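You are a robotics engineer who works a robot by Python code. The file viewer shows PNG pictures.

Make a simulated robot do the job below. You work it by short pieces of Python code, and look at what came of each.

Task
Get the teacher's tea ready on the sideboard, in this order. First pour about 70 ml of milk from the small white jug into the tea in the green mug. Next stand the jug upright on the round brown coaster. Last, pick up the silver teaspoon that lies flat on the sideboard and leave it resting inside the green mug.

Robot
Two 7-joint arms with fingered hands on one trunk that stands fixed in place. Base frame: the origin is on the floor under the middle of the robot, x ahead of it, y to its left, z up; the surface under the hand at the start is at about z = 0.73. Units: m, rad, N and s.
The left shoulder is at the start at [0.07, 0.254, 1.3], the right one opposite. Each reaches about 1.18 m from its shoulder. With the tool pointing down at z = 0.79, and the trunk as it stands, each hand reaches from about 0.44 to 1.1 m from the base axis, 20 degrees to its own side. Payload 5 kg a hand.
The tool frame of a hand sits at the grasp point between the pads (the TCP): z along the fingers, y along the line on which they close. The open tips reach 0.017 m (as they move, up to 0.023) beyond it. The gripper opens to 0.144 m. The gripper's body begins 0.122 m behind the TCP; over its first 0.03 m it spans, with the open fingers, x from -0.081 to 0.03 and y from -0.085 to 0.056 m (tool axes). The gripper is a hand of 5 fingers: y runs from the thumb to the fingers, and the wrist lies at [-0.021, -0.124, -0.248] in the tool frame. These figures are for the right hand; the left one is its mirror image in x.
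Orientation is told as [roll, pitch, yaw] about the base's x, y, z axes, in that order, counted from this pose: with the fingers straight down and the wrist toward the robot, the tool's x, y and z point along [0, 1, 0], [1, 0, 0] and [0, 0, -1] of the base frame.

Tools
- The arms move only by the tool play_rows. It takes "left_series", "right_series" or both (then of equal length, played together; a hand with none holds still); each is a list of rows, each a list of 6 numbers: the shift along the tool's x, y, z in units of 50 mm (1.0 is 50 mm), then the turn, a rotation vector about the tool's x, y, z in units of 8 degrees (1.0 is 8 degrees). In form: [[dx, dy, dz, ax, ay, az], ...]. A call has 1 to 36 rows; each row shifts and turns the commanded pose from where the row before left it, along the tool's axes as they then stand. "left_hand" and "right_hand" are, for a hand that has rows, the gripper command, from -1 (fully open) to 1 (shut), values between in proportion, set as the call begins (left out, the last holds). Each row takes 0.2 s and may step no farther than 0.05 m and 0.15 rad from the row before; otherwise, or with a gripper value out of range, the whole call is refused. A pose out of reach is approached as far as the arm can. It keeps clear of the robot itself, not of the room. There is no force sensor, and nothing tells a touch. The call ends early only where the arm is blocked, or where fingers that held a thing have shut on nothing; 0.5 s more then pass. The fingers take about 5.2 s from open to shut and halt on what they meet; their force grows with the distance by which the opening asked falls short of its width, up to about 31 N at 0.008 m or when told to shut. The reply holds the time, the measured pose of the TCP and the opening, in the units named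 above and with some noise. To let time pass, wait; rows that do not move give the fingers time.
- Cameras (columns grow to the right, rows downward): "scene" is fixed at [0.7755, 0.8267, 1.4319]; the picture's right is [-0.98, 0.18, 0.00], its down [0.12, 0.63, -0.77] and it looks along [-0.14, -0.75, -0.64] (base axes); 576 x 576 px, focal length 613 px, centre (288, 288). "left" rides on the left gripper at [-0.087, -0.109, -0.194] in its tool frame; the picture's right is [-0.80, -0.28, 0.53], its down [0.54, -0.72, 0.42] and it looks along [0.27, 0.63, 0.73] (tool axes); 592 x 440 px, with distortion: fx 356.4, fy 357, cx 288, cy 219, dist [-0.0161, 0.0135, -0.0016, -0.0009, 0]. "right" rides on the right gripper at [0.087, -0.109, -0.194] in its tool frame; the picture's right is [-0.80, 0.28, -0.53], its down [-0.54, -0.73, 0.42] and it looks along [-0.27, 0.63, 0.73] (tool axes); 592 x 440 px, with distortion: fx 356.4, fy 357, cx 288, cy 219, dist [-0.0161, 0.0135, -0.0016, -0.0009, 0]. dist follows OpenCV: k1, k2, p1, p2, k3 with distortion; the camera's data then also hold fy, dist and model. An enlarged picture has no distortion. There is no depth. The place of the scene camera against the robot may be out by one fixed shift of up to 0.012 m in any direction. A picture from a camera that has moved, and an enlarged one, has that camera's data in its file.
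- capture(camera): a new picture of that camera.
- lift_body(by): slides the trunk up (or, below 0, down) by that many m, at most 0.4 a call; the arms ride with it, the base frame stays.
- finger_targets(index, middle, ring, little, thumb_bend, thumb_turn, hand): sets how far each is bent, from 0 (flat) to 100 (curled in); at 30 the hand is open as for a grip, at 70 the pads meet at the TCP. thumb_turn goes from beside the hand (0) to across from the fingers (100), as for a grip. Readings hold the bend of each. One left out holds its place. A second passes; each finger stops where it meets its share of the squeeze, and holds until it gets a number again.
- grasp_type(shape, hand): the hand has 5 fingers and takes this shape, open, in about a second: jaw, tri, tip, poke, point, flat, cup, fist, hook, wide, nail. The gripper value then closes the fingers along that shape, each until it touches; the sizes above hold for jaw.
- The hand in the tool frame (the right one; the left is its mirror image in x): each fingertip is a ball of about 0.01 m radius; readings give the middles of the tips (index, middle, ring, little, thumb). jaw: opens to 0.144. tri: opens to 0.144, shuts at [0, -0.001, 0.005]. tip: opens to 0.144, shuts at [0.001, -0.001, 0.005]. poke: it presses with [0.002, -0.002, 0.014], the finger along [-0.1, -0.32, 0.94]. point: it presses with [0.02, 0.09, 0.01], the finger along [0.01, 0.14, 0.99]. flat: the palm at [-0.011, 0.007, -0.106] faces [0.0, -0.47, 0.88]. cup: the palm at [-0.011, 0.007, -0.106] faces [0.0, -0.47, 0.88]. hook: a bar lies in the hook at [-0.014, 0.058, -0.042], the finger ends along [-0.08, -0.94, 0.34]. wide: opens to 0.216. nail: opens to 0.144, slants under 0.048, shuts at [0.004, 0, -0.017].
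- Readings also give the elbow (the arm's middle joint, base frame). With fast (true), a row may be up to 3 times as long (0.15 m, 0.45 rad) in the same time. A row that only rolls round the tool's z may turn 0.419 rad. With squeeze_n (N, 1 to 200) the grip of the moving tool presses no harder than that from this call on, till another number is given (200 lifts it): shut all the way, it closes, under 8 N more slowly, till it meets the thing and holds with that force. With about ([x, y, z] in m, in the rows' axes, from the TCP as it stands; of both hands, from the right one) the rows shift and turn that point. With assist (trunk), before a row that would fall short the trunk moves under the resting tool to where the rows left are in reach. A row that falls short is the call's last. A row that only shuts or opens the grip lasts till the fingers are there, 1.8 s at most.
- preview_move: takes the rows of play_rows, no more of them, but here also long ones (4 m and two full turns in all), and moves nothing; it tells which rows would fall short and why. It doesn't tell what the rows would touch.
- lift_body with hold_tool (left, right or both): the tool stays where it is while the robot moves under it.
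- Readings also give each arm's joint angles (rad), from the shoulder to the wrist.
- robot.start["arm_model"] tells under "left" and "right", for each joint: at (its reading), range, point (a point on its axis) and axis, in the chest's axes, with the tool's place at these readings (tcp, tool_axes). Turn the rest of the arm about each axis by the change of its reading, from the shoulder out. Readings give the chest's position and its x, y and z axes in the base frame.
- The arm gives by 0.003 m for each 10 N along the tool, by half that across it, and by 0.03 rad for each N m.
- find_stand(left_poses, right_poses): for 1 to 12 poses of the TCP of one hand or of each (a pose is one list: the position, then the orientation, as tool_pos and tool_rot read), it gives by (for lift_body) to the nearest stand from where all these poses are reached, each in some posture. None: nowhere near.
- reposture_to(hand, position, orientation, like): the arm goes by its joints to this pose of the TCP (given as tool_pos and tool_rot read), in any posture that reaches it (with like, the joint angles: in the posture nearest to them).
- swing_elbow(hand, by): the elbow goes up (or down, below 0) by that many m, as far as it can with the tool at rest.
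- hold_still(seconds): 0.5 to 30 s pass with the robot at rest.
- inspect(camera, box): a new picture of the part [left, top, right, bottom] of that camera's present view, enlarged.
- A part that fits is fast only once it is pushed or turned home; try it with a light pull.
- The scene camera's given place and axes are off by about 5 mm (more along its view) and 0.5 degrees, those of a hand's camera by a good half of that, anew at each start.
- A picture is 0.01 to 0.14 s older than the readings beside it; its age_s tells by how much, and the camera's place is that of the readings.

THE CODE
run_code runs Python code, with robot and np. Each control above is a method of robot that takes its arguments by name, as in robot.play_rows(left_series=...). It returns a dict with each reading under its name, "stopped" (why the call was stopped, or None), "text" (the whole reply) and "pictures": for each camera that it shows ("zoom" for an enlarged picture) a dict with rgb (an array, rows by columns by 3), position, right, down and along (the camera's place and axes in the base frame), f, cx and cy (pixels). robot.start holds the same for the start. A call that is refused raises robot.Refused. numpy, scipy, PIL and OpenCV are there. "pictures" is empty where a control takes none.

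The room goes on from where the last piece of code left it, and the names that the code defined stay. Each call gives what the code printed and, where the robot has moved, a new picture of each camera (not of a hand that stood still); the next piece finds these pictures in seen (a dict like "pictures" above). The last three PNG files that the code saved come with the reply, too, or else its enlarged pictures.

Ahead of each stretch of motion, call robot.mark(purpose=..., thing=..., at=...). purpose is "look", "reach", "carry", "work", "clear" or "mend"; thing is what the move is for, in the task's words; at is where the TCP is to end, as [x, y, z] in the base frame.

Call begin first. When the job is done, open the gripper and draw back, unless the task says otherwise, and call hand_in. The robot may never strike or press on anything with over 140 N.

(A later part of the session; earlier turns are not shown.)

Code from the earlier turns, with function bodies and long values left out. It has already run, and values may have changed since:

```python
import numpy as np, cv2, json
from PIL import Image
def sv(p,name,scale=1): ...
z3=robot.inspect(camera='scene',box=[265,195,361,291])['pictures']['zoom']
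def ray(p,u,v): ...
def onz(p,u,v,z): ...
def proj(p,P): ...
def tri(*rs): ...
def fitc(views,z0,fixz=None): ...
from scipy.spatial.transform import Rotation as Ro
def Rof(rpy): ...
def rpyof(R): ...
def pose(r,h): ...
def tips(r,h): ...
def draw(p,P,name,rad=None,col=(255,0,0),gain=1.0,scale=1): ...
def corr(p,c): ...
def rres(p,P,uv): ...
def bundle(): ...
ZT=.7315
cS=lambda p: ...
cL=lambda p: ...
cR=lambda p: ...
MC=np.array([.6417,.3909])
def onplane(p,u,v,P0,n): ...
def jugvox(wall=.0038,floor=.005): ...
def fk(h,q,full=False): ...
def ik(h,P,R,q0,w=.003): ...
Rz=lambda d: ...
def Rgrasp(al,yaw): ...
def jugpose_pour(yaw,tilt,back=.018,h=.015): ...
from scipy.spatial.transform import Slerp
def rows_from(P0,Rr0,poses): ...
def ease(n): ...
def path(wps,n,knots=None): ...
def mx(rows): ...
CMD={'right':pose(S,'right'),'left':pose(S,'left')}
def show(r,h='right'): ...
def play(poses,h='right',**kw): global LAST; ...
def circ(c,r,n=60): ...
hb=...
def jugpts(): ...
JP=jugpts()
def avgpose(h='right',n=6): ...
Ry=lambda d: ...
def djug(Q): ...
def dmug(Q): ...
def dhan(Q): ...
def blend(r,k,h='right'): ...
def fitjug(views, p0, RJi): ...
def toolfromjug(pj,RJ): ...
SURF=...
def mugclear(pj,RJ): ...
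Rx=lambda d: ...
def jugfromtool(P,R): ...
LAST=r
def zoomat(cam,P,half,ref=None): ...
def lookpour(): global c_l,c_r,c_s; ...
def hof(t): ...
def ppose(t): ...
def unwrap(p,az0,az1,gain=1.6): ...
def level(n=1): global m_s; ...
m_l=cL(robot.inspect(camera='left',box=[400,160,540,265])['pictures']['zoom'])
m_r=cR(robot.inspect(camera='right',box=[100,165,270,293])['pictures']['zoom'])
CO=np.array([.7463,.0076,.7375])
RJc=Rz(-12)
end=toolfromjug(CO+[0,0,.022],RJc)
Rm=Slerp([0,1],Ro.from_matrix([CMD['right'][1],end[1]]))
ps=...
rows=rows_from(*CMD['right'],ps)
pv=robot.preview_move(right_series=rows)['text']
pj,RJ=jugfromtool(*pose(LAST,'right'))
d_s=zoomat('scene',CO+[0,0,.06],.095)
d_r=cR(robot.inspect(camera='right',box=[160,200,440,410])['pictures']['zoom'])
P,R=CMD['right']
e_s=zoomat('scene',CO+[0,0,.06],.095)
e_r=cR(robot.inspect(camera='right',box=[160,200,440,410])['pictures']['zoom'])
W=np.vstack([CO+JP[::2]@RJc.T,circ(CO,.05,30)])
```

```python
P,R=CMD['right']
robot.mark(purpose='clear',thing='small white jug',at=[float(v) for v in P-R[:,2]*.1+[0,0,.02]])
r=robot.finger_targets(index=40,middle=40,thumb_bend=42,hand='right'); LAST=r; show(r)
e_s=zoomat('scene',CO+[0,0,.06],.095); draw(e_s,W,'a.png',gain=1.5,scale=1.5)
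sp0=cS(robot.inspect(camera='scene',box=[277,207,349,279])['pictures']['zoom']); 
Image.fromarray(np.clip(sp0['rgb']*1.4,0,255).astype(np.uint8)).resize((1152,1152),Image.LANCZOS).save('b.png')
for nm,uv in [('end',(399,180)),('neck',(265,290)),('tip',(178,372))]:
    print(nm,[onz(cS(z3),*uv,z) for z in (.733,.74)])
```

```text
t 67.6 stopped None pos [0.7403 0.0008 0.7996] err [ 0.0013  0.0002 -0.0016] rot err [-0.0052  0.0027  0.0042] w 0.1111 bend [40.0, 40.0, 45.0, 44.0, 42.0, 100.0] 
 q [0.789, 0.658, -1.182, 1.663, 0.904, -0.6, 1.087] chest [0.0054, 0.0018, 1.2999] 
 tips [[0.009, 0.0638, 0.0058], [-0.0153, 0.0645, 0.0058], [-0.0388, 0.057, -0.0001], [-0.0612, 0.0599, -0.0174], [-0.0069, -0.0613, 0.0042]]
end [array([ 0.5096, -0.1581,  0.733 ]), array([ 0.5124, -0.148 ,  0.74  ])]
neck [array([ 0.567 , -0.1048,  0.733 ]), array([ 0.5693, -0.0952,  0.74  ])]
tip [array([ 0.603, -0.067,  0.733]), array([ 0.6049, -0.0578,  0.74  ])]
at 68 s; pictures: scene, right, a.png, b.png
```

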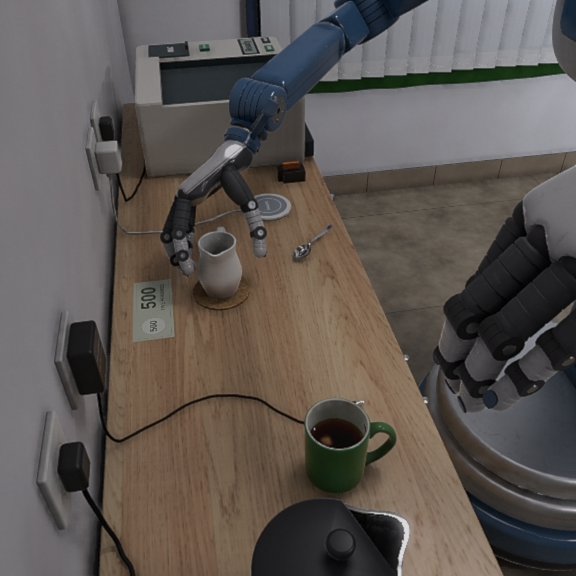

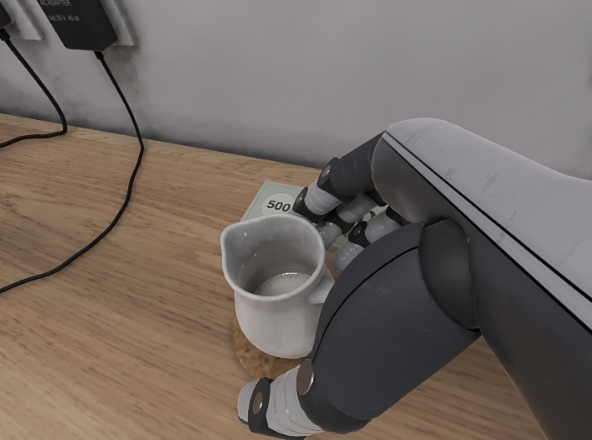

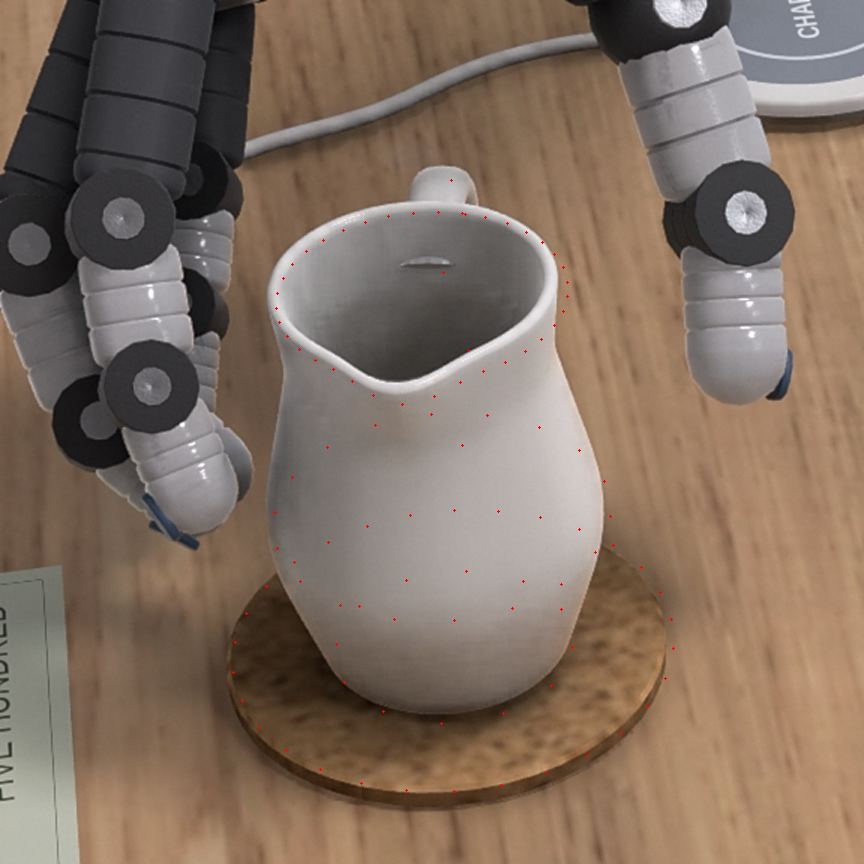

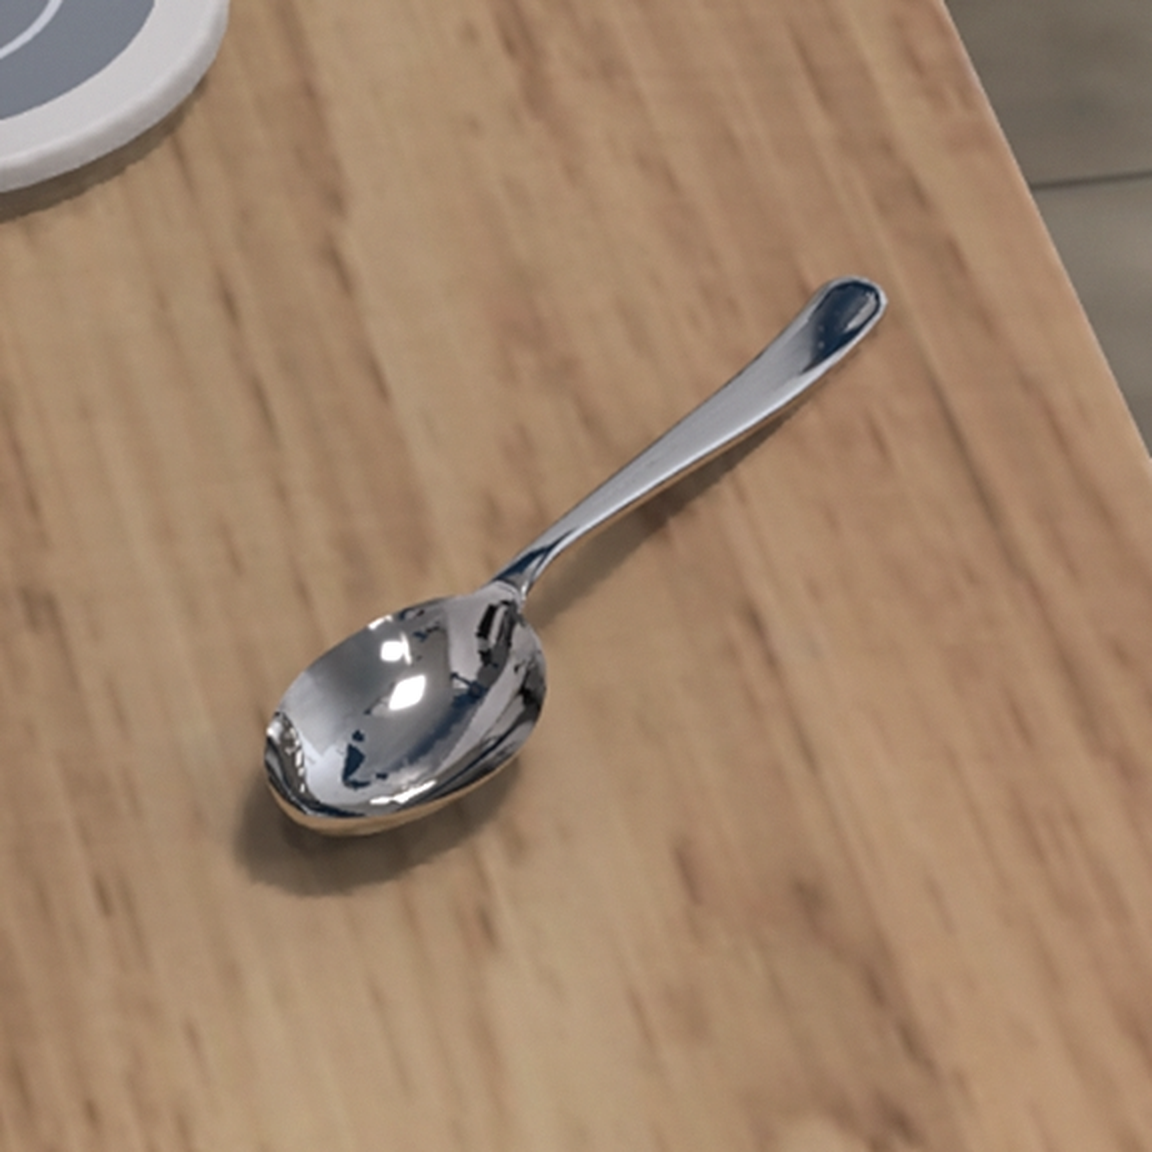

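```python
E=onz(sp0,868/2,284/2,.736); Tp=onz(sp0,285/2,800/2,.742); Nk=onz(sp0,515/2,580/2,.740)
print(E,Nk,Tp,np.linalg.norm(Tp-E))
u=(Tp-E)*[1,1,0]; u/=np.linalg.norm(u); print(u)
Rs=np.stack([u,np.cross([0,0,-1.],u),[0,0,-1.]],1)
PS=E+u*.043; PS[2]=ZT
P,R=CMD['right']
base=[(P-R[:,2]*.09+[0,0,.02],R),(PS+[0,0,.08],Rs),(PS+[0,0,-.008],Rs),(PS+[0,0,.1],Rs)]
q=np.array(LAST['right_joint angles'])
for b in base: q,e1,e2=ik('right',*b,q); print(q,round(e1,4))
for al in (145,155):
  for yw in (45,60,75,90,110):
    Ri=Rgrasp(al,yw); Pi=np.array([*MC,.83]); 
    seq=path([base[-1],(Pi+[0,0,.12],Ri)],12)+[(Pi,Ri)]
    qq=q
    for b in seq: qq,e1,e2=ik('right',*b,qq)
    print(al,yw,qq,round(e1,4),'wrist',Pi+Ri@[-.021,-.124,-.248],'cam',Pi+Ri@[.087,-.109,-.194],robot.preview_move(right_series=rows_from(P,R,base+seq))['text'].split('\n')[0])
```

```text
[ 0.5111 -0.1547  0.736 ] [ 0.5692 -0.0955  0.74  ] [ 0.6051 -0.0551  0.742 ] 0.13709496188039313
[0.6865 0.7271 0.    ]
[ 0.8761  0.7814 -1.1406  1.7573  1.0774 -0.6733  1.0269] 0.0
[ 1.0356  0.5924 -1.6202  2.1773  0.5258 -1.9871  2.2629] 0.0001
[ 0.9566  0.5706 -1.7039  2.0446  0.4128 -1.8602  2.2849] 0.0
[ 1.1148  0.591  -1.6622  2.2026  0.599  -1.9871  2.3094] 0.0
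145 45 [ 0.8433 -0.3814 -1.5716  1.1797 -0.2503 -1.4722  0.4397] 0.0183 wrist [0.4189 0.4384 0.9894] cam [0.417  0.4615 0.87  ] right hand would fall short: row 14, 15, 16, 17 (row 14: the arm would meet the robot's body; short by 0.036 m and 0.122 rad; no clear posture reaches the last pose from here; it does with the tool turned by [0.209, 0.052, 0.157] rad about the base axes; with assist the robot looks for a place from which the rows are in reach)
145 60 [ 1.0044 -0.3814 -1.7545  1.1964 -0.0446 -1.3922  0.4697] 0.0001 wrist [0.4142 0.3791 0.9894] cam [0.4064 0.4009 0.87  ] right hand would fall short: row 17 (row 17: the arm would meet the robot's body; short by 0.067 m and 0.0 rad; the last pose is in reach with the trunk moved by -0.1 m; with assist the robot looks for a place from which the rows are in reach)
145 75 [ 1.3862 -0.3814 -2.1314  1.3675  0.249  -1.1553  0.7831] 0.0 wrist [0.425  0.3206 0.9894] cam [0.4118 0.3397 0.87  ] every row is in reach
145 90 [ 1.5705 -0.3813 -2.3076  1.4705  0.1633 -0.8995  0.9825] 0.0 wrist [0.4506 0.2669 0.9894] cam [0.4329 0.2819 0.87  ] every row is in reach
145 110 [ 1.6139 -0.2823 -2.3581  1.5032 -0.2283 -0.585   1.136 ] 0.0 wrist [0.5045 0.209  0.9894] cam [0.4828 0.2171 0.87  ] every row is in reach
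155 45 [ 0.7616 -0.3814 -1.5714  1.162  -0.4583 -1.4622  0.3406] 0.0247 wrist [0.4014 0.4559 0.9538] cam [0.4143 0.4642 0.8331] right hand would fall short: row 13, 14, 15, 16, 17 (row 13: the arm would meet the robot's body; short by 0.034 m and 0.105 rad; no clear posture reaches the last pose from here; it does with the tool turned by [0.367, 0.157, 0.332] rad about the base axes; with assist the robot looks for a place from which the rows are in reach)
155 60 [ 0.7541 -0.3814 -1.5756  1.1534 -0.4692 -1.362   0.2384] 0.0027 wrist [0.3927 0.3915 0.9538] cam [0.4031 0.4028 0.8331] right hand would fall short: row 15, 16, 17 (row 15: the arm would meet the robot's body; short by 0.016 m and 0.052 rad; no clear posture reaches the last pose from here; it does with the tool turned by [0.157, 0.122, 0.175] rad about the base axes; with assist the robot looks for a place from which the rows are in reach)
155 75 [ 1.263  -0.3814 -2.1109  1.3296  0.0431 -1.2761  0.6743] 0.0 wrist [0.4011 0.327  0.9538] cam [0.4081 0.3406 0.8331] every row is in reach
155 90 [ 1.4768 -0.3812 -2.3121  1.4576  0.0107 -1.0601  0.909 ] 0.0 wrist [0.4258 0.2669 0.9538] cam [0.4291 0.2819 0.8331] every row is in reach
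155 110 [ 1.6369 -0.3808 -2.5003  1.5136 -0.3519 -0.8139  1.2786] 0.0 wrist [0.4812 0.2005 0.9538] cam [0.4792 0.2158 0.8331] every row is in reach
at 68 s; pictures: scene
```

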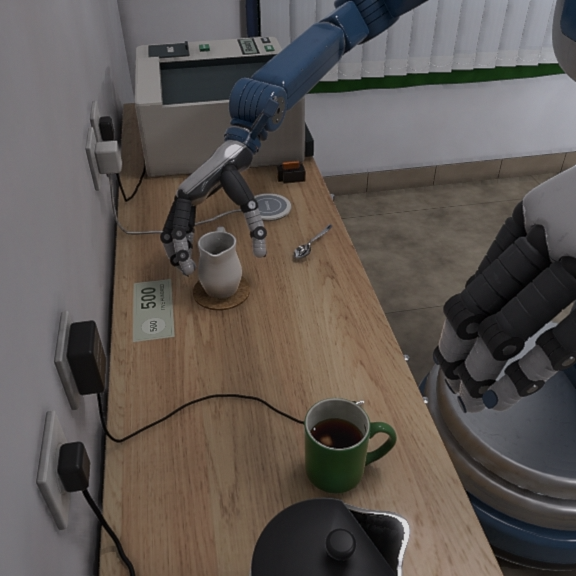

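```python
P,R=CMD['right']
Rm=Slerp([0,1],Ro.from_matrix([R,Rs]))
ps=path([(P,R),(P-R[:,2]*.07+[0,0,.025],R),(np.array([.66,-.105,.91]),Rm(.3).as_matrix()),(PS+[0,0,.075],Rs)],22)
JW=CO+np.vstack([SURF,np.c_[np.zeros(len(hb)),hb*[1.07,1.04]]])@RJc.T
Tt=np.array(LAST['right_fingertips']); hp=np.vstack([Tt,Tt+[0,0,-.03],Tt+[0,0,-.06]])
cl=[round(float(min(np.linalg.norm(JW-(p+r_@t),axis=1).min() for t in hp))-.012,3) for p,r_ in ps]; print(cl)
rows=rows_from(P,R,ps); print(mx(rows)); pv=robot.preview_move(right_series=rows)['text']; print(pv)
assert 'every row' in pv and min(cl)>.006 and mx(rows)[1]<.15
robot.mark(purpose='reach',thing='silver teaspoon',at=[float(v) for v in PS])
r=play(ps)
r=robot.grasp_type(shape='nail',hand='right'); LAST=r; show(r)
s_r=zoomat('right',(E+Tp)/2,.075)
draw(s_r,[E,Nk,Tp,PS],'a.png',gain=1.2,scale=1.5)
```

```text
[0.01, 0.015, 0.018, 0.022, 0.036, 0.048, 0.057, 0.066, 0.068, 0.073, 0.08, 0.086, 0.093, 0.101, 0.11, 0.119, 0.127, 0.135, 0.143, 0.149, 0.153, 0.155]
(np.float64(0.028325388915400308), np.float64(0.10045095364344651))
every row is in reach
right fingertips at the last pose, as now bent (base frame): [[0.596, -0.161, 0.799], [0.578, -0.179, 0.799], [0.558, -0.191, 0.805], [0.545, -0.209, 0.822], [0.494, -0.087, 0.8]]
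t 73.1 stopped None pos [ 0.5442 -0.1231  0.8047] err [ 0.0036  0.0004 -0.0018] rot err [-0.005   0.0006  0.0016] w 0.1111 bend [40.0, 40.0, 45.0, 44.0, 42.0, 100.0] 
 q [0.944, 0.595, -1.536, 2.171, 0.449, -2.016, 2.189] chest [0.0048, 0.002, 1.3] 
 tips [[0.009, 0.0638, 0.0058], [-0.0153, 0.0645, 0.0058], [-0.0388, 0.057, -0.0001], [-0.0612, 0.0599, -0.0174], [-0.0069, -0.0613, 0.0042]]
t 74.0 stopped None pos [ 0.544  -0.123   0.8051] err [ 0.0034  0.0005 -0.0014] rot err [-0.005   0.0006  0.0016] w 0.129 bend [31.0, 92.0, 93.0, 93.0, 34.0, 98.0] 
 q [0.944, 0.595, -1.534, 2.173, 0.449, -2.018, 2.189] chest [0.0047, 0.0021, 1.3] 
 tips [[0.001, 0.0805, 0.0032], [-0.0136, -0.0052, -0.0655], [-0.0359, -0.0099, -0.0747], [-0.0515, -0.0132, -0.0819], [-0.0001, -0.0826, 0.0027]]
at 75 s; pictures: scene, right, a.png
```

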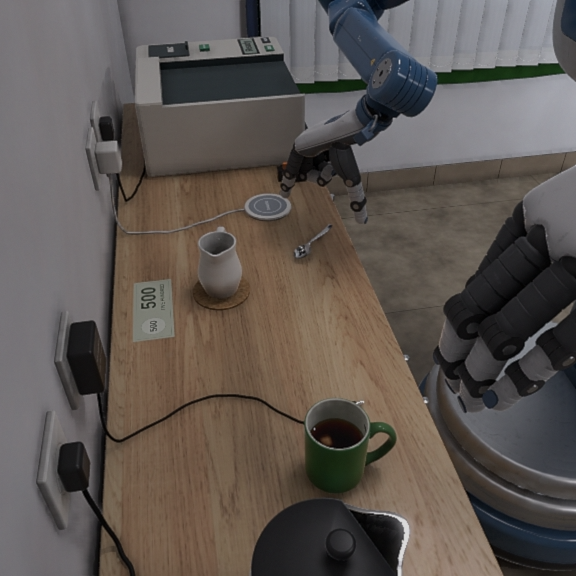

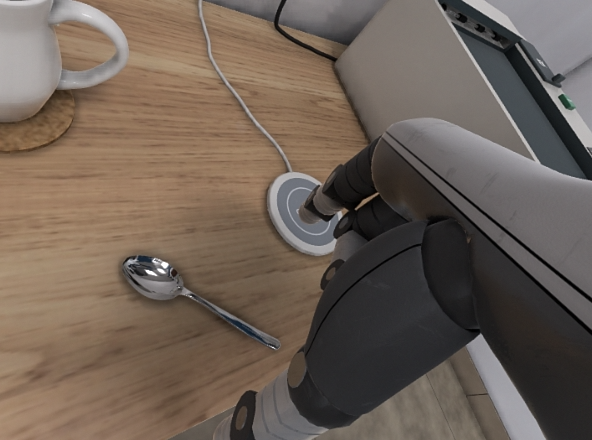

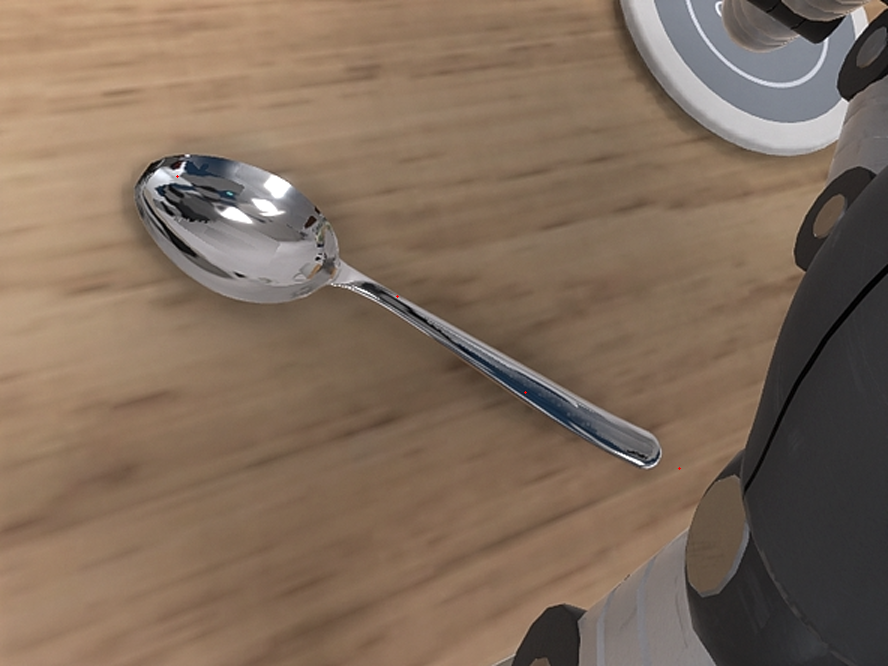

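```python
for nm,a,b in [('end',(872,285),(658,455)),('neck',(508,592),(340,272)),('tip',(278,798),(143,170))]:
    print(nm,tri(ray(sp0,a[0]/2,a[1]/2),ray(s_r,b[0]/1.5,b[1]/1.5)))
def ortho(p,c,half,z,res=.0003):
    g=np.arange(-half,half,res); X,Y=np.meshgrid(c[0]-g,c[1]-g,indexing='ij')
    uv=(proj(p,np.stack([X,Y,0*X+z],-1).reshape(-1,3))-.5).reshape(len(g),len(g),2).astype(np.float32)
    return cv2.remap(p['rgb'],uv[...,0],uv[...,1],cv2.INTER_LINEAR)
s_s=zoomat('scene',(E+Tp)/2,.11); s_r2=zoomat('right',(E+Tp)/2,.11)
c=(E+Tp)/2
o1=ortho(s_s,c,.1,ZT); o2=ortho(s_r2,c,.1,ZT)
Image.fromarray(np.hstack([o1,o2])).save('a.png')
def hp_(o):
    g=o.astype(np.float32).mean(2); return cv2.GaussianBlur(g,(0,0),1.5)-cv2.GaussianBlur(g,(0,0),12)
h1,h2=hp_(o1),hp_(o2)
for (i,j) in [(100,100),(100,350),(330,100),(430,200),(250,480),(450,330)]:
    t=h2[i-50:i+50,j-50:j+50]; m=cv2.matchTemplate(h1[i-90:i+90,j-90:j+90],t,cv2.TM_CCOEFF_NORMED); _,v,_,l=cv2.minMaxLoc(m)
    print((i,j),round(v,2),'scene-right dx,dy',-(l[1]-40)*.0003,-(l[0]-40)*.0003)
s_f=zoomat('scene',pose(LAST,'right')[0],.11); draw(s_f,tips(LAST,'right'),'b.png',.01,gain=1.5,scale=1.5)
```

```text
end (array([ 0.5149, -0.1446,  0.7436]), [0.001498943505132042, 0.001498943505131998])
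neck (array([ 0.5745, -0.0797,  0.7506]), [0.000943826960702831, 0.0009438269607030672])
tip (array([ 0.6068, -0.048 ,  0.7473]), [0.0007359960314809, 0.0007359960314809718])
(100, 100) 0.99 scene-right dx,dy -0.0029999999999999996 -0.0036
(100, 350) 0.98 scene-right dx,dy -0.0032999999999999995 -0.0045
(330, 100) 0.98 scene-right dx,dy -0.0039 -0.0039
(430, 200) 0.97 scene-right dx,dy -0.0042 -0.0045
(250, 480) 0.98 scene-right dx,dy -0.0039 -0.005699999999999999
(450, 330) 0.98 scene-right dx,dy -0.0048 -0.0050999999999999995
at 80 s; pictures: a.png, b.png
```

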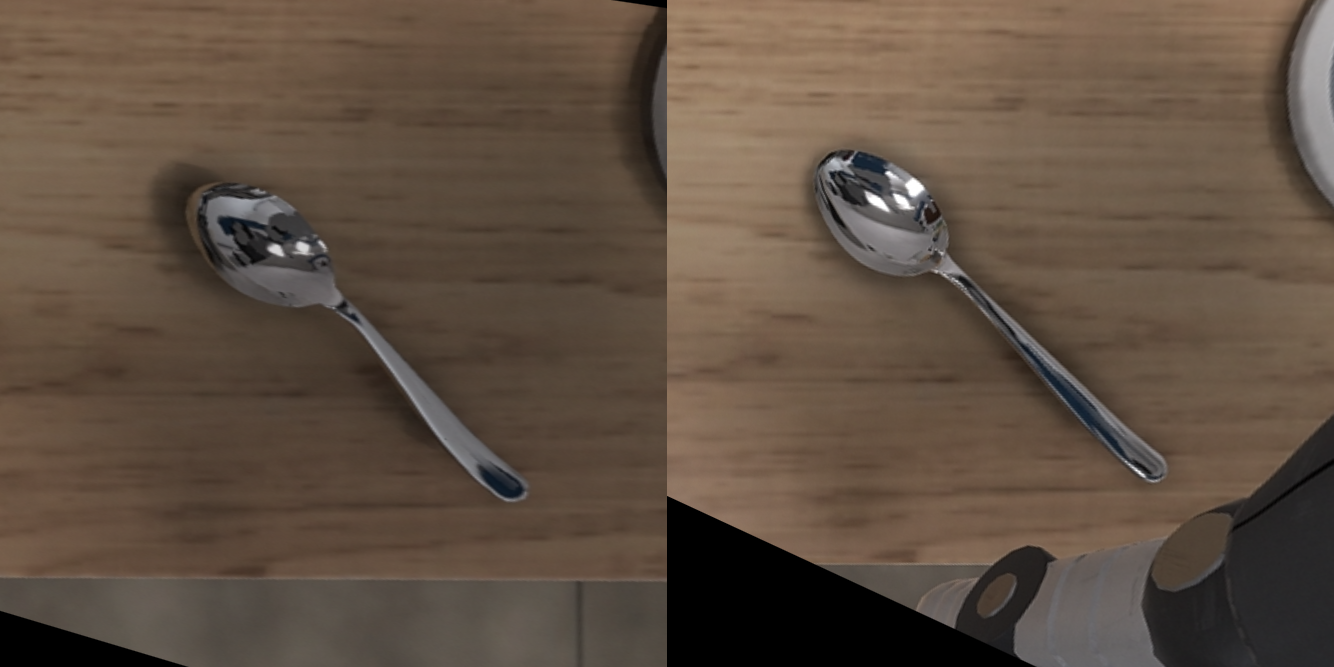

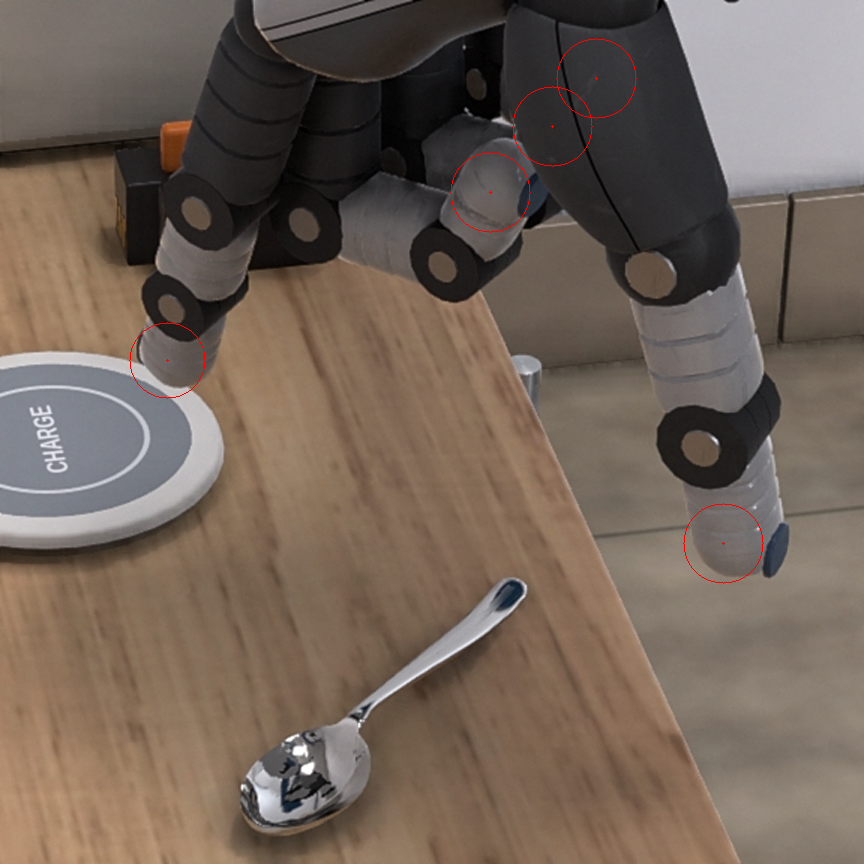

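```python
def shifted(p,d):
    q=dict(p); q['position']=np.array(p['position'])+d; return q
SH=np.array([.004,.0046,0])
sp1=shifted(sp0,SH); K={}
for nm,a,b in [('end',(872,285),(658,457)),('neck',(508,592),(340,272)),('tip',(278,798),(143,170))]:
    K[nm],e=tri(ray(sp1,a[0]/2,a[1]/2),ray(s_r,b[0]/1.5,b[1]/1.5)); print(nm,K[nm],e)
u=(K['neck']-K['end'])*[1,1,0]; u/=np.linalg.norm(u); print(u,np.linalg.norm(K['tip']-K['end']))
n=np.cross([0,0,-1.],u)
for uv in [(850,305),(820,340),(785,378),(740,415),(700,443),(650,477),(600,512),(560,540),(530,566)]:
    Q=onplane(sp1,uv[0]/2,uv[1]/2,K['end'],n); print(uv,round((Q-K['end'])@u,4),round(Q[2]-ZT,4),proj(s_r,Q)[0]*1.5)
for a,b in [((634,424),(618,455)),((560,385),(546,412)),((500,353),(488,377)),((430,313),(420,331))]:
    A_=onz(s_r,a[0]/1.5,a[1]/1.5,.737);B_=onz(s_r,b[0]/1.5,b[1]/1.5,.737); print('s',round((A_-K['end'])@u,4),'edges',round((A_-K['end'])@n,4),round((B_-K['end'])@n,4))
sv(seen['right'],'a.png',.3)
```

```text
end [ 0.5152 -0.1496  0.7364] [0.00041785313107005985, 0.00041785313107009194]
neck [ 0.5763 -0.0823  0.7449] [0.00030487792173963276, 0.00030487792173982135]
tip [ 0.609  -0.0496  0.7422] [0.0013167819625509657, 0.0013167819625510215]
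[0.6721 0.7405 0.    ] 0.13722664632215925
(850, 305) 0.0049 0.0045 [640.5913 450.3282]
(820, 340) 0.0126 0.0038 [612.9842 437.1517]
(785, 378) 0.0216 0.0033 [581.3947 421.3037]
(740, 415) 0.0331 0.0046 [543.4777 398.9516]
(700, 443) 0.0433 0.0064 [510.4648 377.9913]
(650, 477) 0.0559 0.0089 [468.6279 351.1069]
(600, 512) 0.0682 0.0112 [425.6278 323.8021]
(560, 540) 0.078 0.0129 [390.5449 301.5248]
(530, 566) 0.0852 0.0135 [362.8131 285.5646]
s 0.0092 edges 0.0047 -0.004
s 0.0308 edges 0.0045 -0.0029
s 0.0477 edges 0.0045 -0.0019
s 0.067 edges 0.0051 0.0002
at 80 s; pictures: a.png
```

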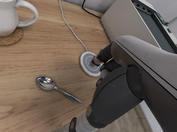

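```python
Rs=np.stack([u,n,[0,0,-1.]],1)
PS=K['end']+u*.041; PS[2]=ZT
r=play(path([CMD['right'],(PS-u*.004+[0,0,.018],Rs)],22),right_hand=.75)
print(tips(LAST,'right'))
def lookspoon():
    global t_s,t_r
    T_=tips(LAST,'right')[[0,4]]; mid=T_.mean(0); print('mid tips rel PS (u,n,z)',(mid-PS)@u,(mid-PS)@n,T_[:,2]-ZT)
    t_s=shifted(zoomat('scene',mid+[0,0,.0],.07),SH); t_r=zoomat('right',mid+u*.015,.06)
    draw(t_s,T_,'a.png',.01,gain=1.5,scale=1.5); draw(t_r,np.vstack([T_]),'b.png',.01,gain=1.3,scale=1.5)
lookspoon()
print(proj(t_r,[K['end'],K['neck'],K['tip']])*1.5)
```

```text
t 89.0 stopped None pos [ 0.5415 -0.1224  0.748 ] err [ 0.0015 -0.0002 -0.0015] rot err [ 0.0036 -0.0005 -0.001 ] w 0.016 bend [73.0, 93.0, 95.0, 96.0, 49.0, 100.0] 
 q [0.894, 0.593, -1.592, 2.098, 0.368, -1.916, 2.194] chest [0.0047, 0.002, 1.3001] 
 tips [[0.004, 0.0183, -0.016], [-0.0126, -0.0047, -0.0666], [-0.0346, -0.01, -0.0794], [-0.0518, -0.0117, -0.0881], [0.0031, -0.0211, -0.0171]]
[[ 0.5577 -0.1318  0.764 ]
 [ 0.5295 -0.1288  0.8146]
 [ 0.5108 -0.1416  0.8273]
 [ 0.4979 -0.1532  0.836 ]
 [ 0.528  -0.106   0.7652]]
mid tips rel PS (u,n,z) 0.0003294695274483618 -0.00013570084553679617 [0.0325 0.0337]
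[[592.8228 503.0273]
 [243.8503 272.7517]
 [ 23.937  137.4903]]
at 89 s; pictures: scene, right, a.png, b.png
```

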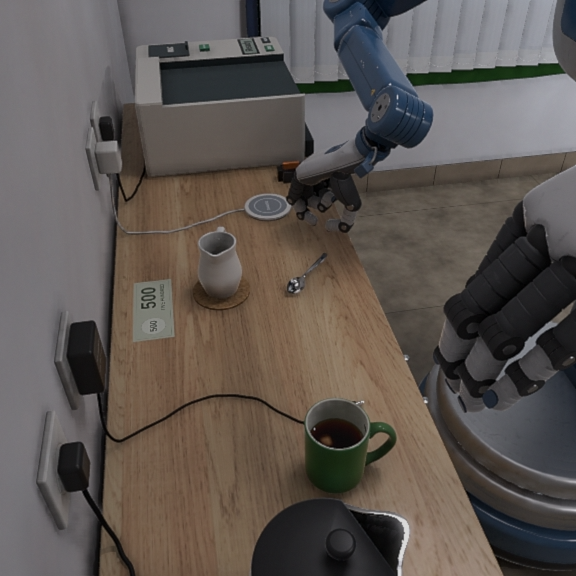

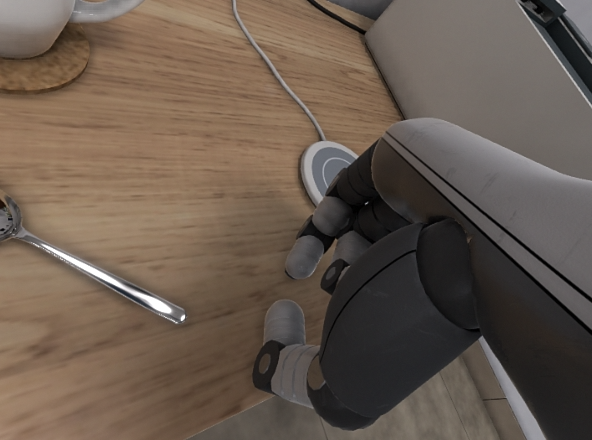

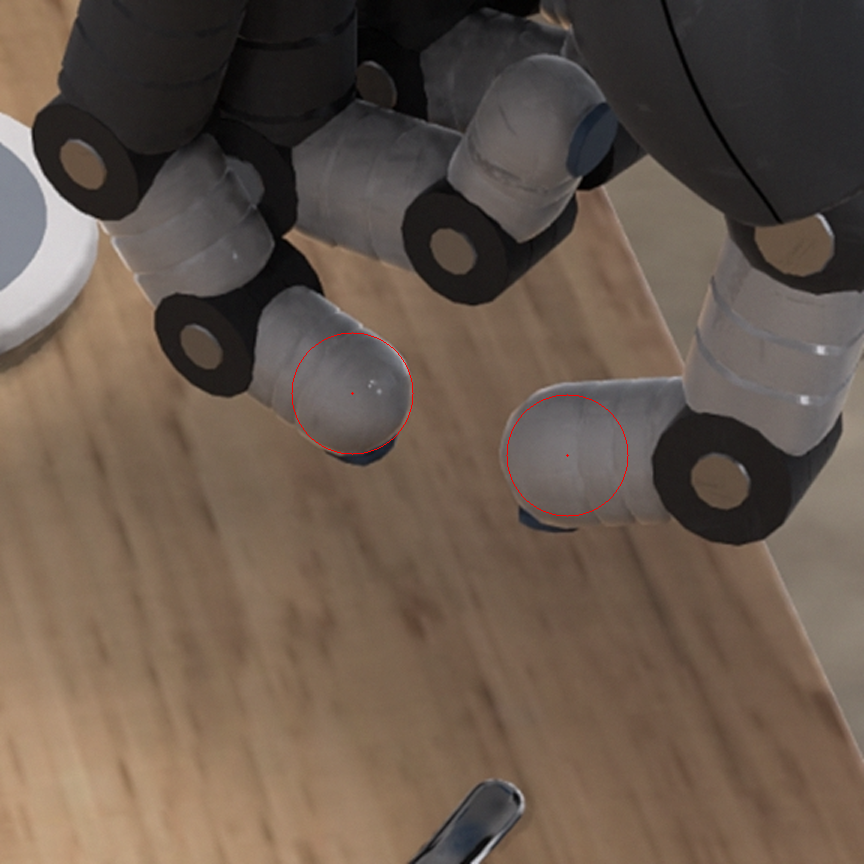

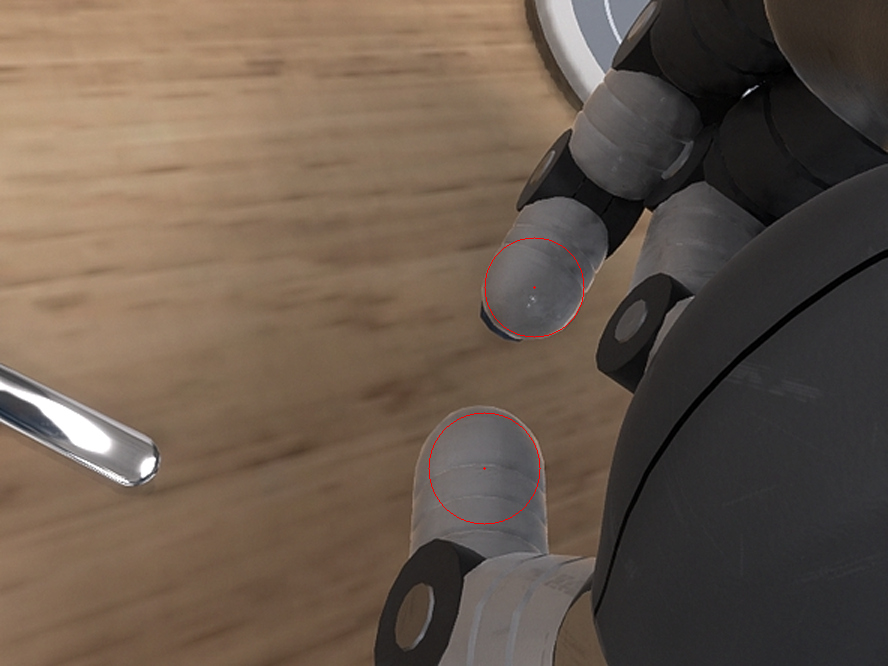

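```python
sp2=shifted(cS(robot.inspect(camera='scene',box=[270,238,342,310])['pictures']['zoom']),SH)
Image.fromarray(np.clip(sp2['rgb']*1.4,0,255).astype(np.uint8)).resize((1152,1152),Image.LANCZOS).save('a.png')
s_r=cR(robot.inspect(camera='right',box=[0,175,220,340])['pictures']['zoom']); sv(s_r,'b.png',1.5)
c=onz(sp2,288,288,.738); print(c)
s_s=shifted(zoomat('scene',c,.12),SH); s_r2=cR(robot.inspect(camera='right',box=[0,150,330,400])['pictures']['zoom'])
o1=ortho(s_s,c,.1,ZT); o2=ortho(s_r2,c,.1,ZT)
Image.fromarray(np.hstack([o1,o2])).save('c.png')
h1,h2=hp_(o1),hp_(o2)
for (i,j) in [(100,400),(250,480),(330,560),(430,280),(150,560)]:
    t=h2[i-50:i+50,j-50:j+50]; m=cv2.matchTemplate(h1[i-90:i+90,j-90:j+90],t,cv2.TM_CCOEFF_NORMED); _,v,_,l=cv2.minMaxLoc(m)
    print((i,j),round(v,2),'scene-right dx,dy',-(l[1]-40)*.0003,-(l[0]-40)*.0003)
```

```text
[ 0.5982 -0.0021  0.738 ]
(100, 400) 0.43 scene-right dx,dy -0.0036 -0.011999999999999999
(250, 480) 0.98 scene-right dx,dy 0.0021 0.0014999999999999998
(330, 560) 0.98 scene-right dx,dy 0.0018 0.0012
(430, 280) 0.19 scene-right dx,dy 0.0012 0.0012
(150, 560) 0.4 scene-right dx,dy -0.005399999999999999 0.011999999999999999
at 89 s; pictures: a.png, b.png, c.png
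```

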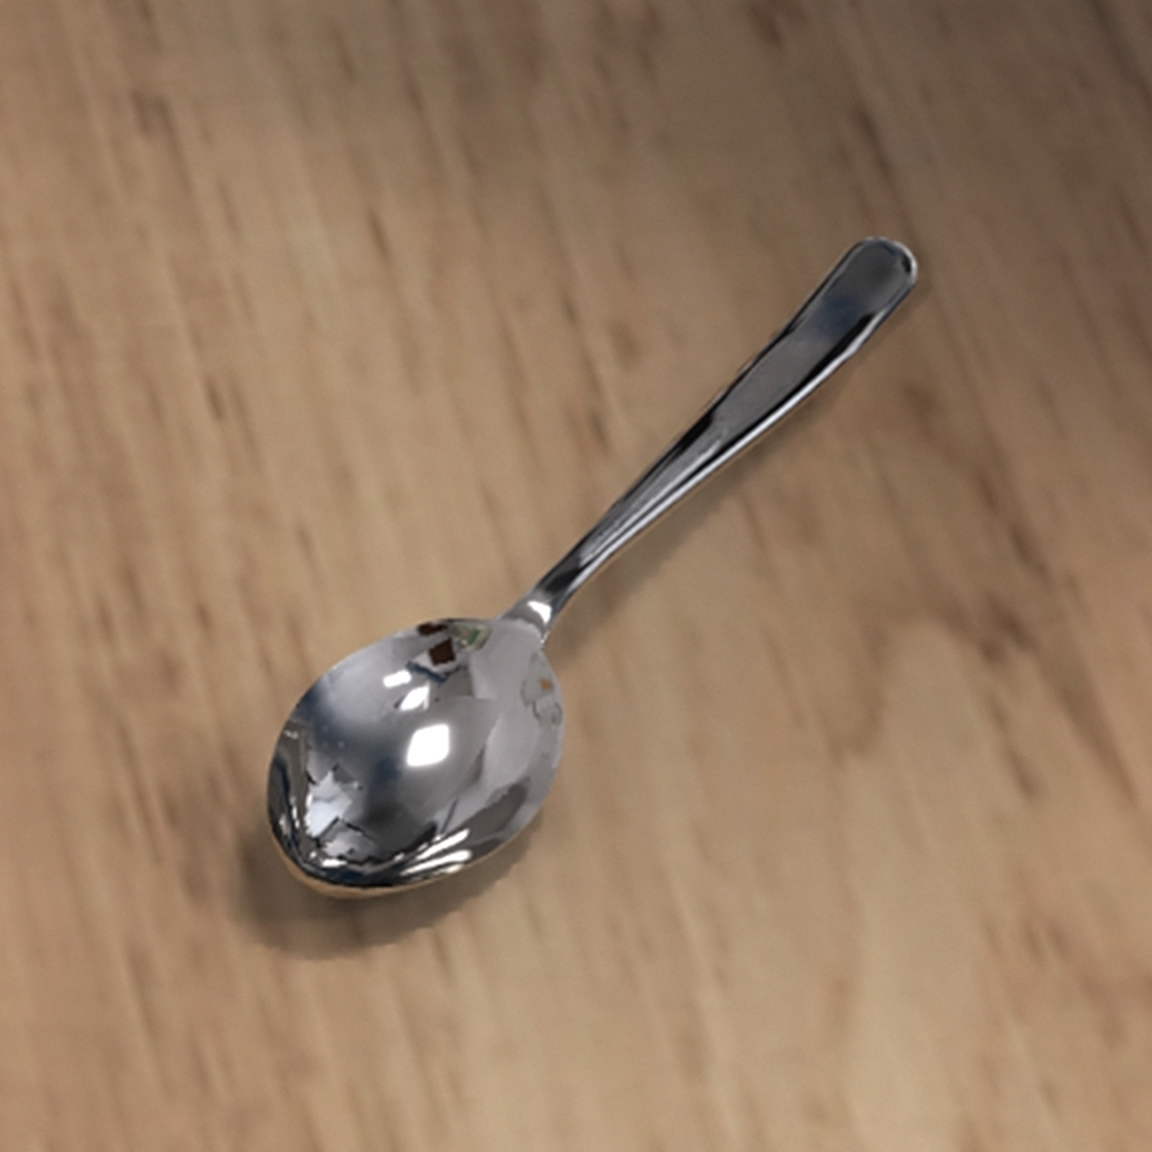

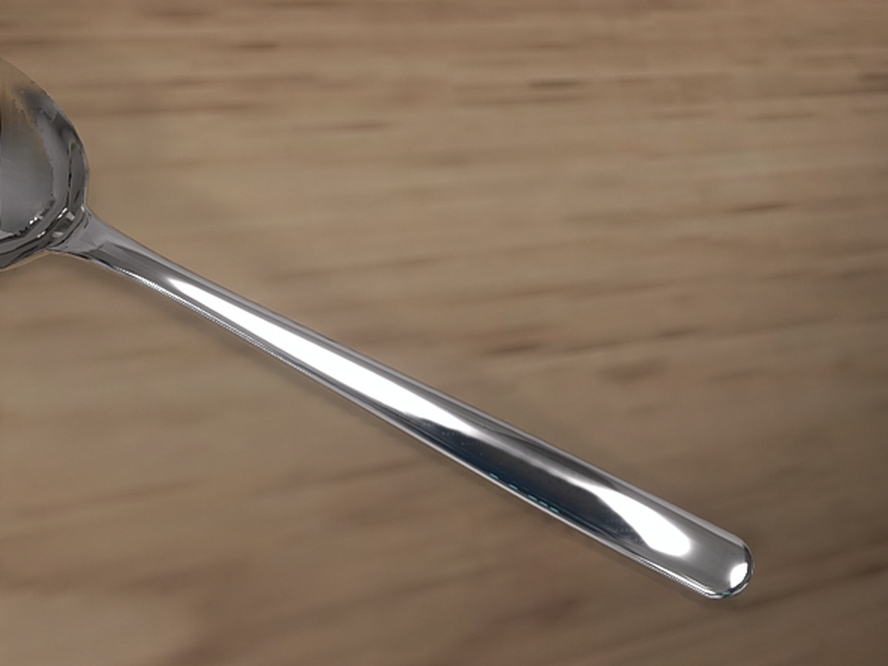

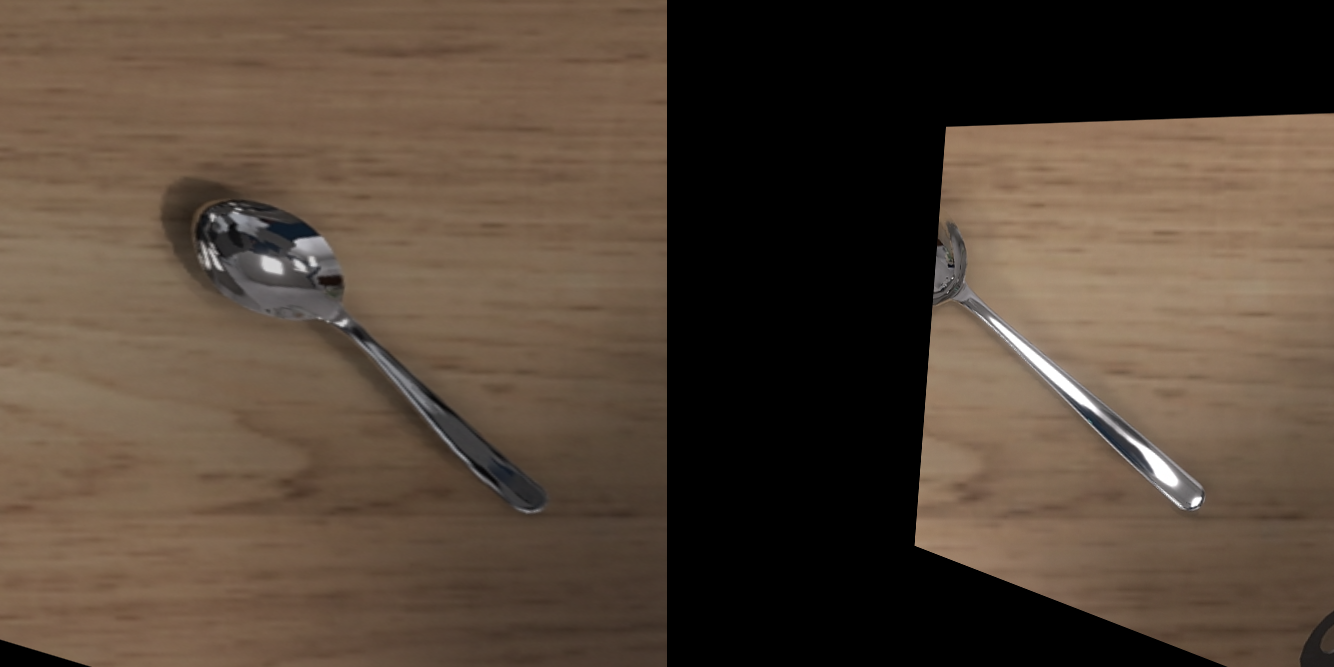

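```python
dd=np.array([.001,.0007,0]); K={}
for nm,a,b in [('end',(902,245),(748,575)),('neck',(520,630),(75,230))]:
    K[nm],e=tri(ray(shifted(sp2,-dd),a[0]/2,a[1]/2),ray(shifted(s_r,dd),b[0]/1.5,b[1]/1.5)); print(nm,K[nm],e)
K['tip']=onz(shifted(sp2,-dd),297/2,865/2,.742)
u=(K['neck']-K['end'])*[1,1,0]; u/=np.linalg.norm(u); n=np.cross([0,0,-1.],u); print(u,K['tip'])
Rs=np.stack([u,n,[0,0,-1.]],1); PS=K['end']+u*.041; PS[2]=ZT
Pt=PS-u*.0044+n*.0001+[0,0,.003]
robot.mark(purpose='reach',thing='silver teaspoon',at=[float(v) for v in Pt])
P,R=CMD['right']
r=play(path([(P,R),(np.r_[(P+.85*(Pt-P))[:2],P[2]-.003],Rs),(Pt,Rs)],11))
lookspoon()
print(proj(t_r,[K['end'],K['neck'],K['tip']])*1.5)
```

```text
end [ 0.547  -0.059   0.7368] [0.0008694182750563716, 0.0008694182750565068]
neck [0.6069 0.0112 0.7429] [0.0003115263991020882, 0.0003115263991021201]
[0.6496 0.7603 0.    ] [0.6383 0.0455 0.742 ]
t 91.6 stopped None pos [ 0.5746 -0.0309  0.7318] err [ 0.0037  0.0003 -0.0027] rot err [-0.0048 -0.0025 -0.0009] w 0.016 bend [73.0, 93.0, 95.0, 96.0, 49.0, 100.0] 
 q [0.908, 0.386, -1.595, 1.908, 0.372, -1.922, 2.171] chest [0.0043, 0.0027, 1.2999] 
 tips [[0.004, 0.0183, -0.016], [-0.0126, -0.0047, -0.0666], [-0.0346, -0.01, -0.0794], [-0.0518, -0.0117, -0.0881], [0.0031, -0.0211, -0.0171]]
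mid tips rel PS (u,n,z) 0.0018390077706853067 0.001277647065449811 [0.0164 0.0173]
[[643.8603 498.9201]
 [269.9645 251.9757]
 [ 37.6214 103.7814]]
at 92 s; pictures: scene, right, a.png, b.png
```

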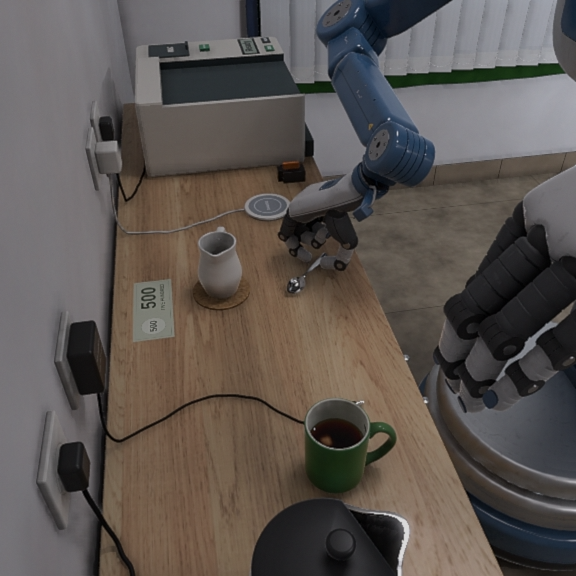

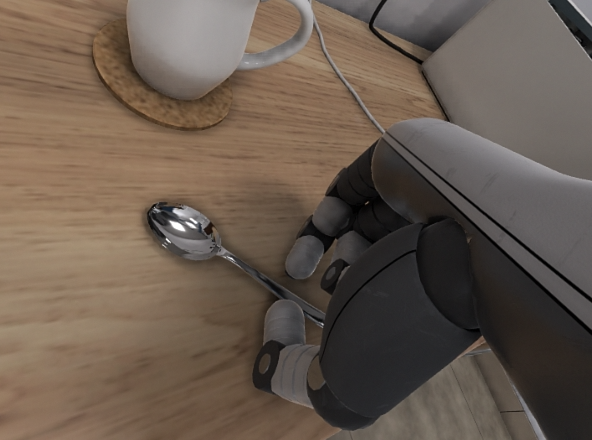

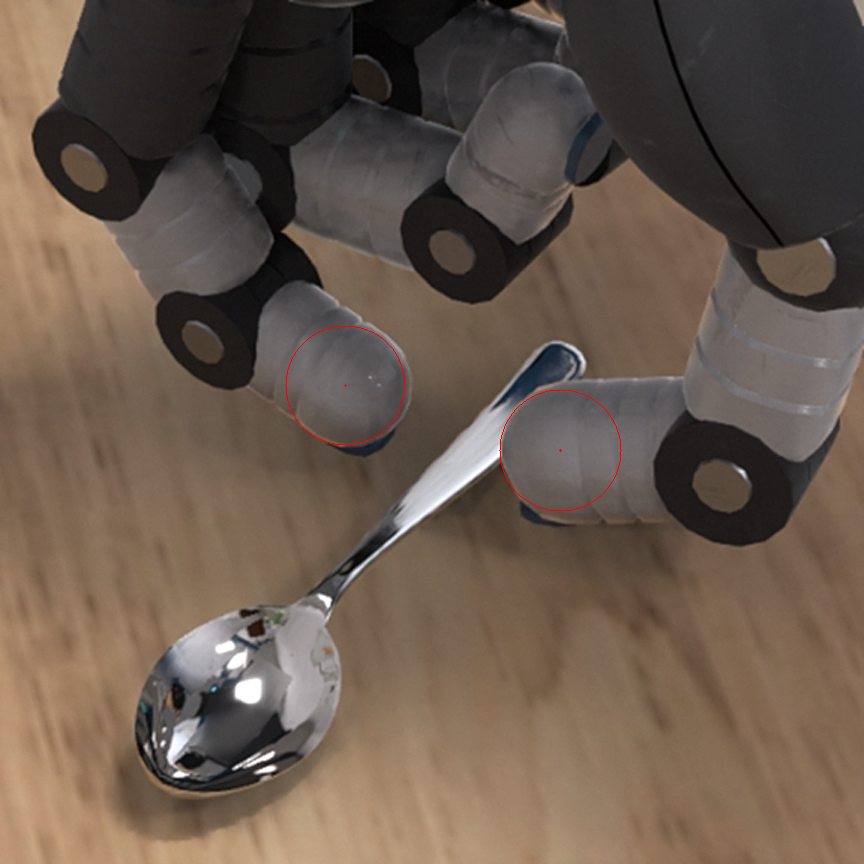

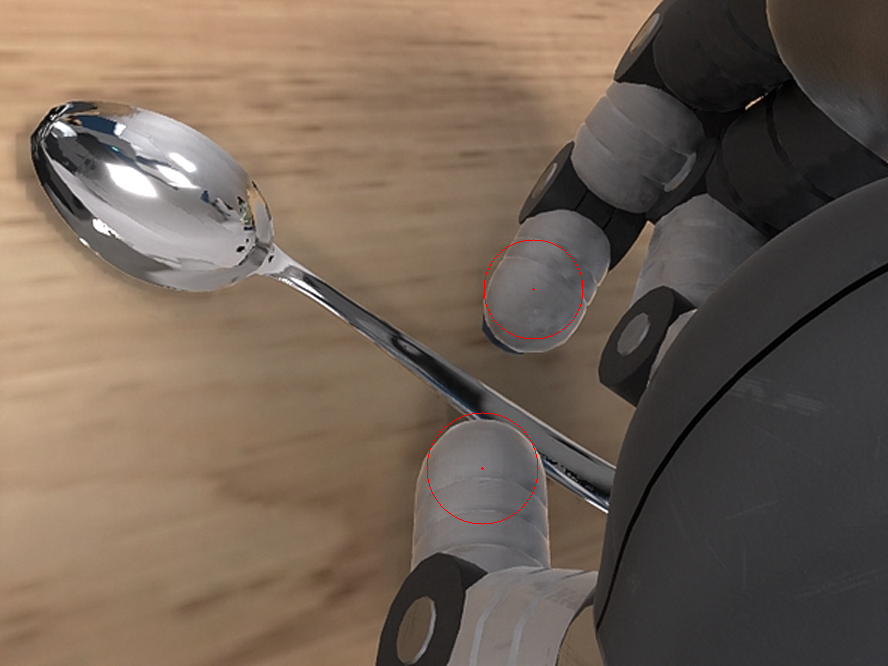

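```python
def tr2(a,b): return tri(ray(t_s,a[0]/1.5,a[1]/1.5),ray(t_r,b[0]/1.5,b[1]/1.5))
I_=tr2((351,387),(534,302));T_=tr2((567,452),(484,480));N_=tr2((312,612),(268,258))
print(I_,T_,N_,K['neck'])
m=(I_[0]+T_[0])/2; print('mid rel neck',(m-N_[0])@u,(m-N_[0])@n,m[2]-N_[0][2])
c=PS+u*.03
o1=ortho(t_s,c,.07,ZT); o2=ortho(t_r,c,.07,ZT); Image.fromarray(np.hstack([o1,o2])).save('c.png')
h1,h2=hp_(o1),hp_(o2)
for (i,j) in [(320,100),(350,130),(90,240),(100,280)]:
    t=h2[i-35:i+35,j-35:j+35]; mm=cv2.matchTemplate(h1[i-55:i+55,j-55:j+55],t,cv2.TM_CCOEFF_NORMED); _,v,_,l=cv2.minMaxLoc(mm)
    a=np.array([c[0]+.07-(i+l[1]-20)*.0003,c[1]+.07-(j+l[0]-20)*.0003,ZT]); b=np.array([c[0]+.07-i*.0003,c[1]+.07-j*.0003,ZT])
    print((i,j),round(v,2),a-b,tri(ray(t_s,*proj(t_s,a)[0]),ray(t_r,*proj(t_r,b)[0])))
```

```text
(array([ 0.5893, -0.0414,  0.7456]), [0.000519257514963833, 0.0005192575149637295]) (array([ 0.5589, -0.0156,  0.7473]), [0.0002948948053524875, 0.0002948948053525307]) (array([0.6067, 0.0107, 0.7415]), [0.0004731045445905891, 0.0004731045445906451]) [0.6069 0.0112 0.7429]
mid rel neck -0.050998221377435184 0.0006631089193308665 0.004955011689345534
(320, 100) 0.98 [0.0021 0.0012 0.    ] (array([0.5679, 0.0337, 0.729 ]), [0.0006010410478941577, 0.0006010410478939157])
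(350, 130) 0.89 [0.0018 0.0006 0.    ] (array([0.5588, 0.0249, 0.7296]), [0.0006264011459354494, 0.0006264011459354278])
(90, 240) 0.81 [0.003  0.0006 0.    ] (array([ 0.6382, -0.0095,  0.7283]), [0.0006182111100198726, 0.0006182111100197942])
(100, 280) 0.94 [0.003  0.0006 0.    ] (array([ 0.6351, -0.0218,  0.7281]), [0.0005765418599515879, 0.0005765418599517924])
at 92 s; pictures: c.png
```

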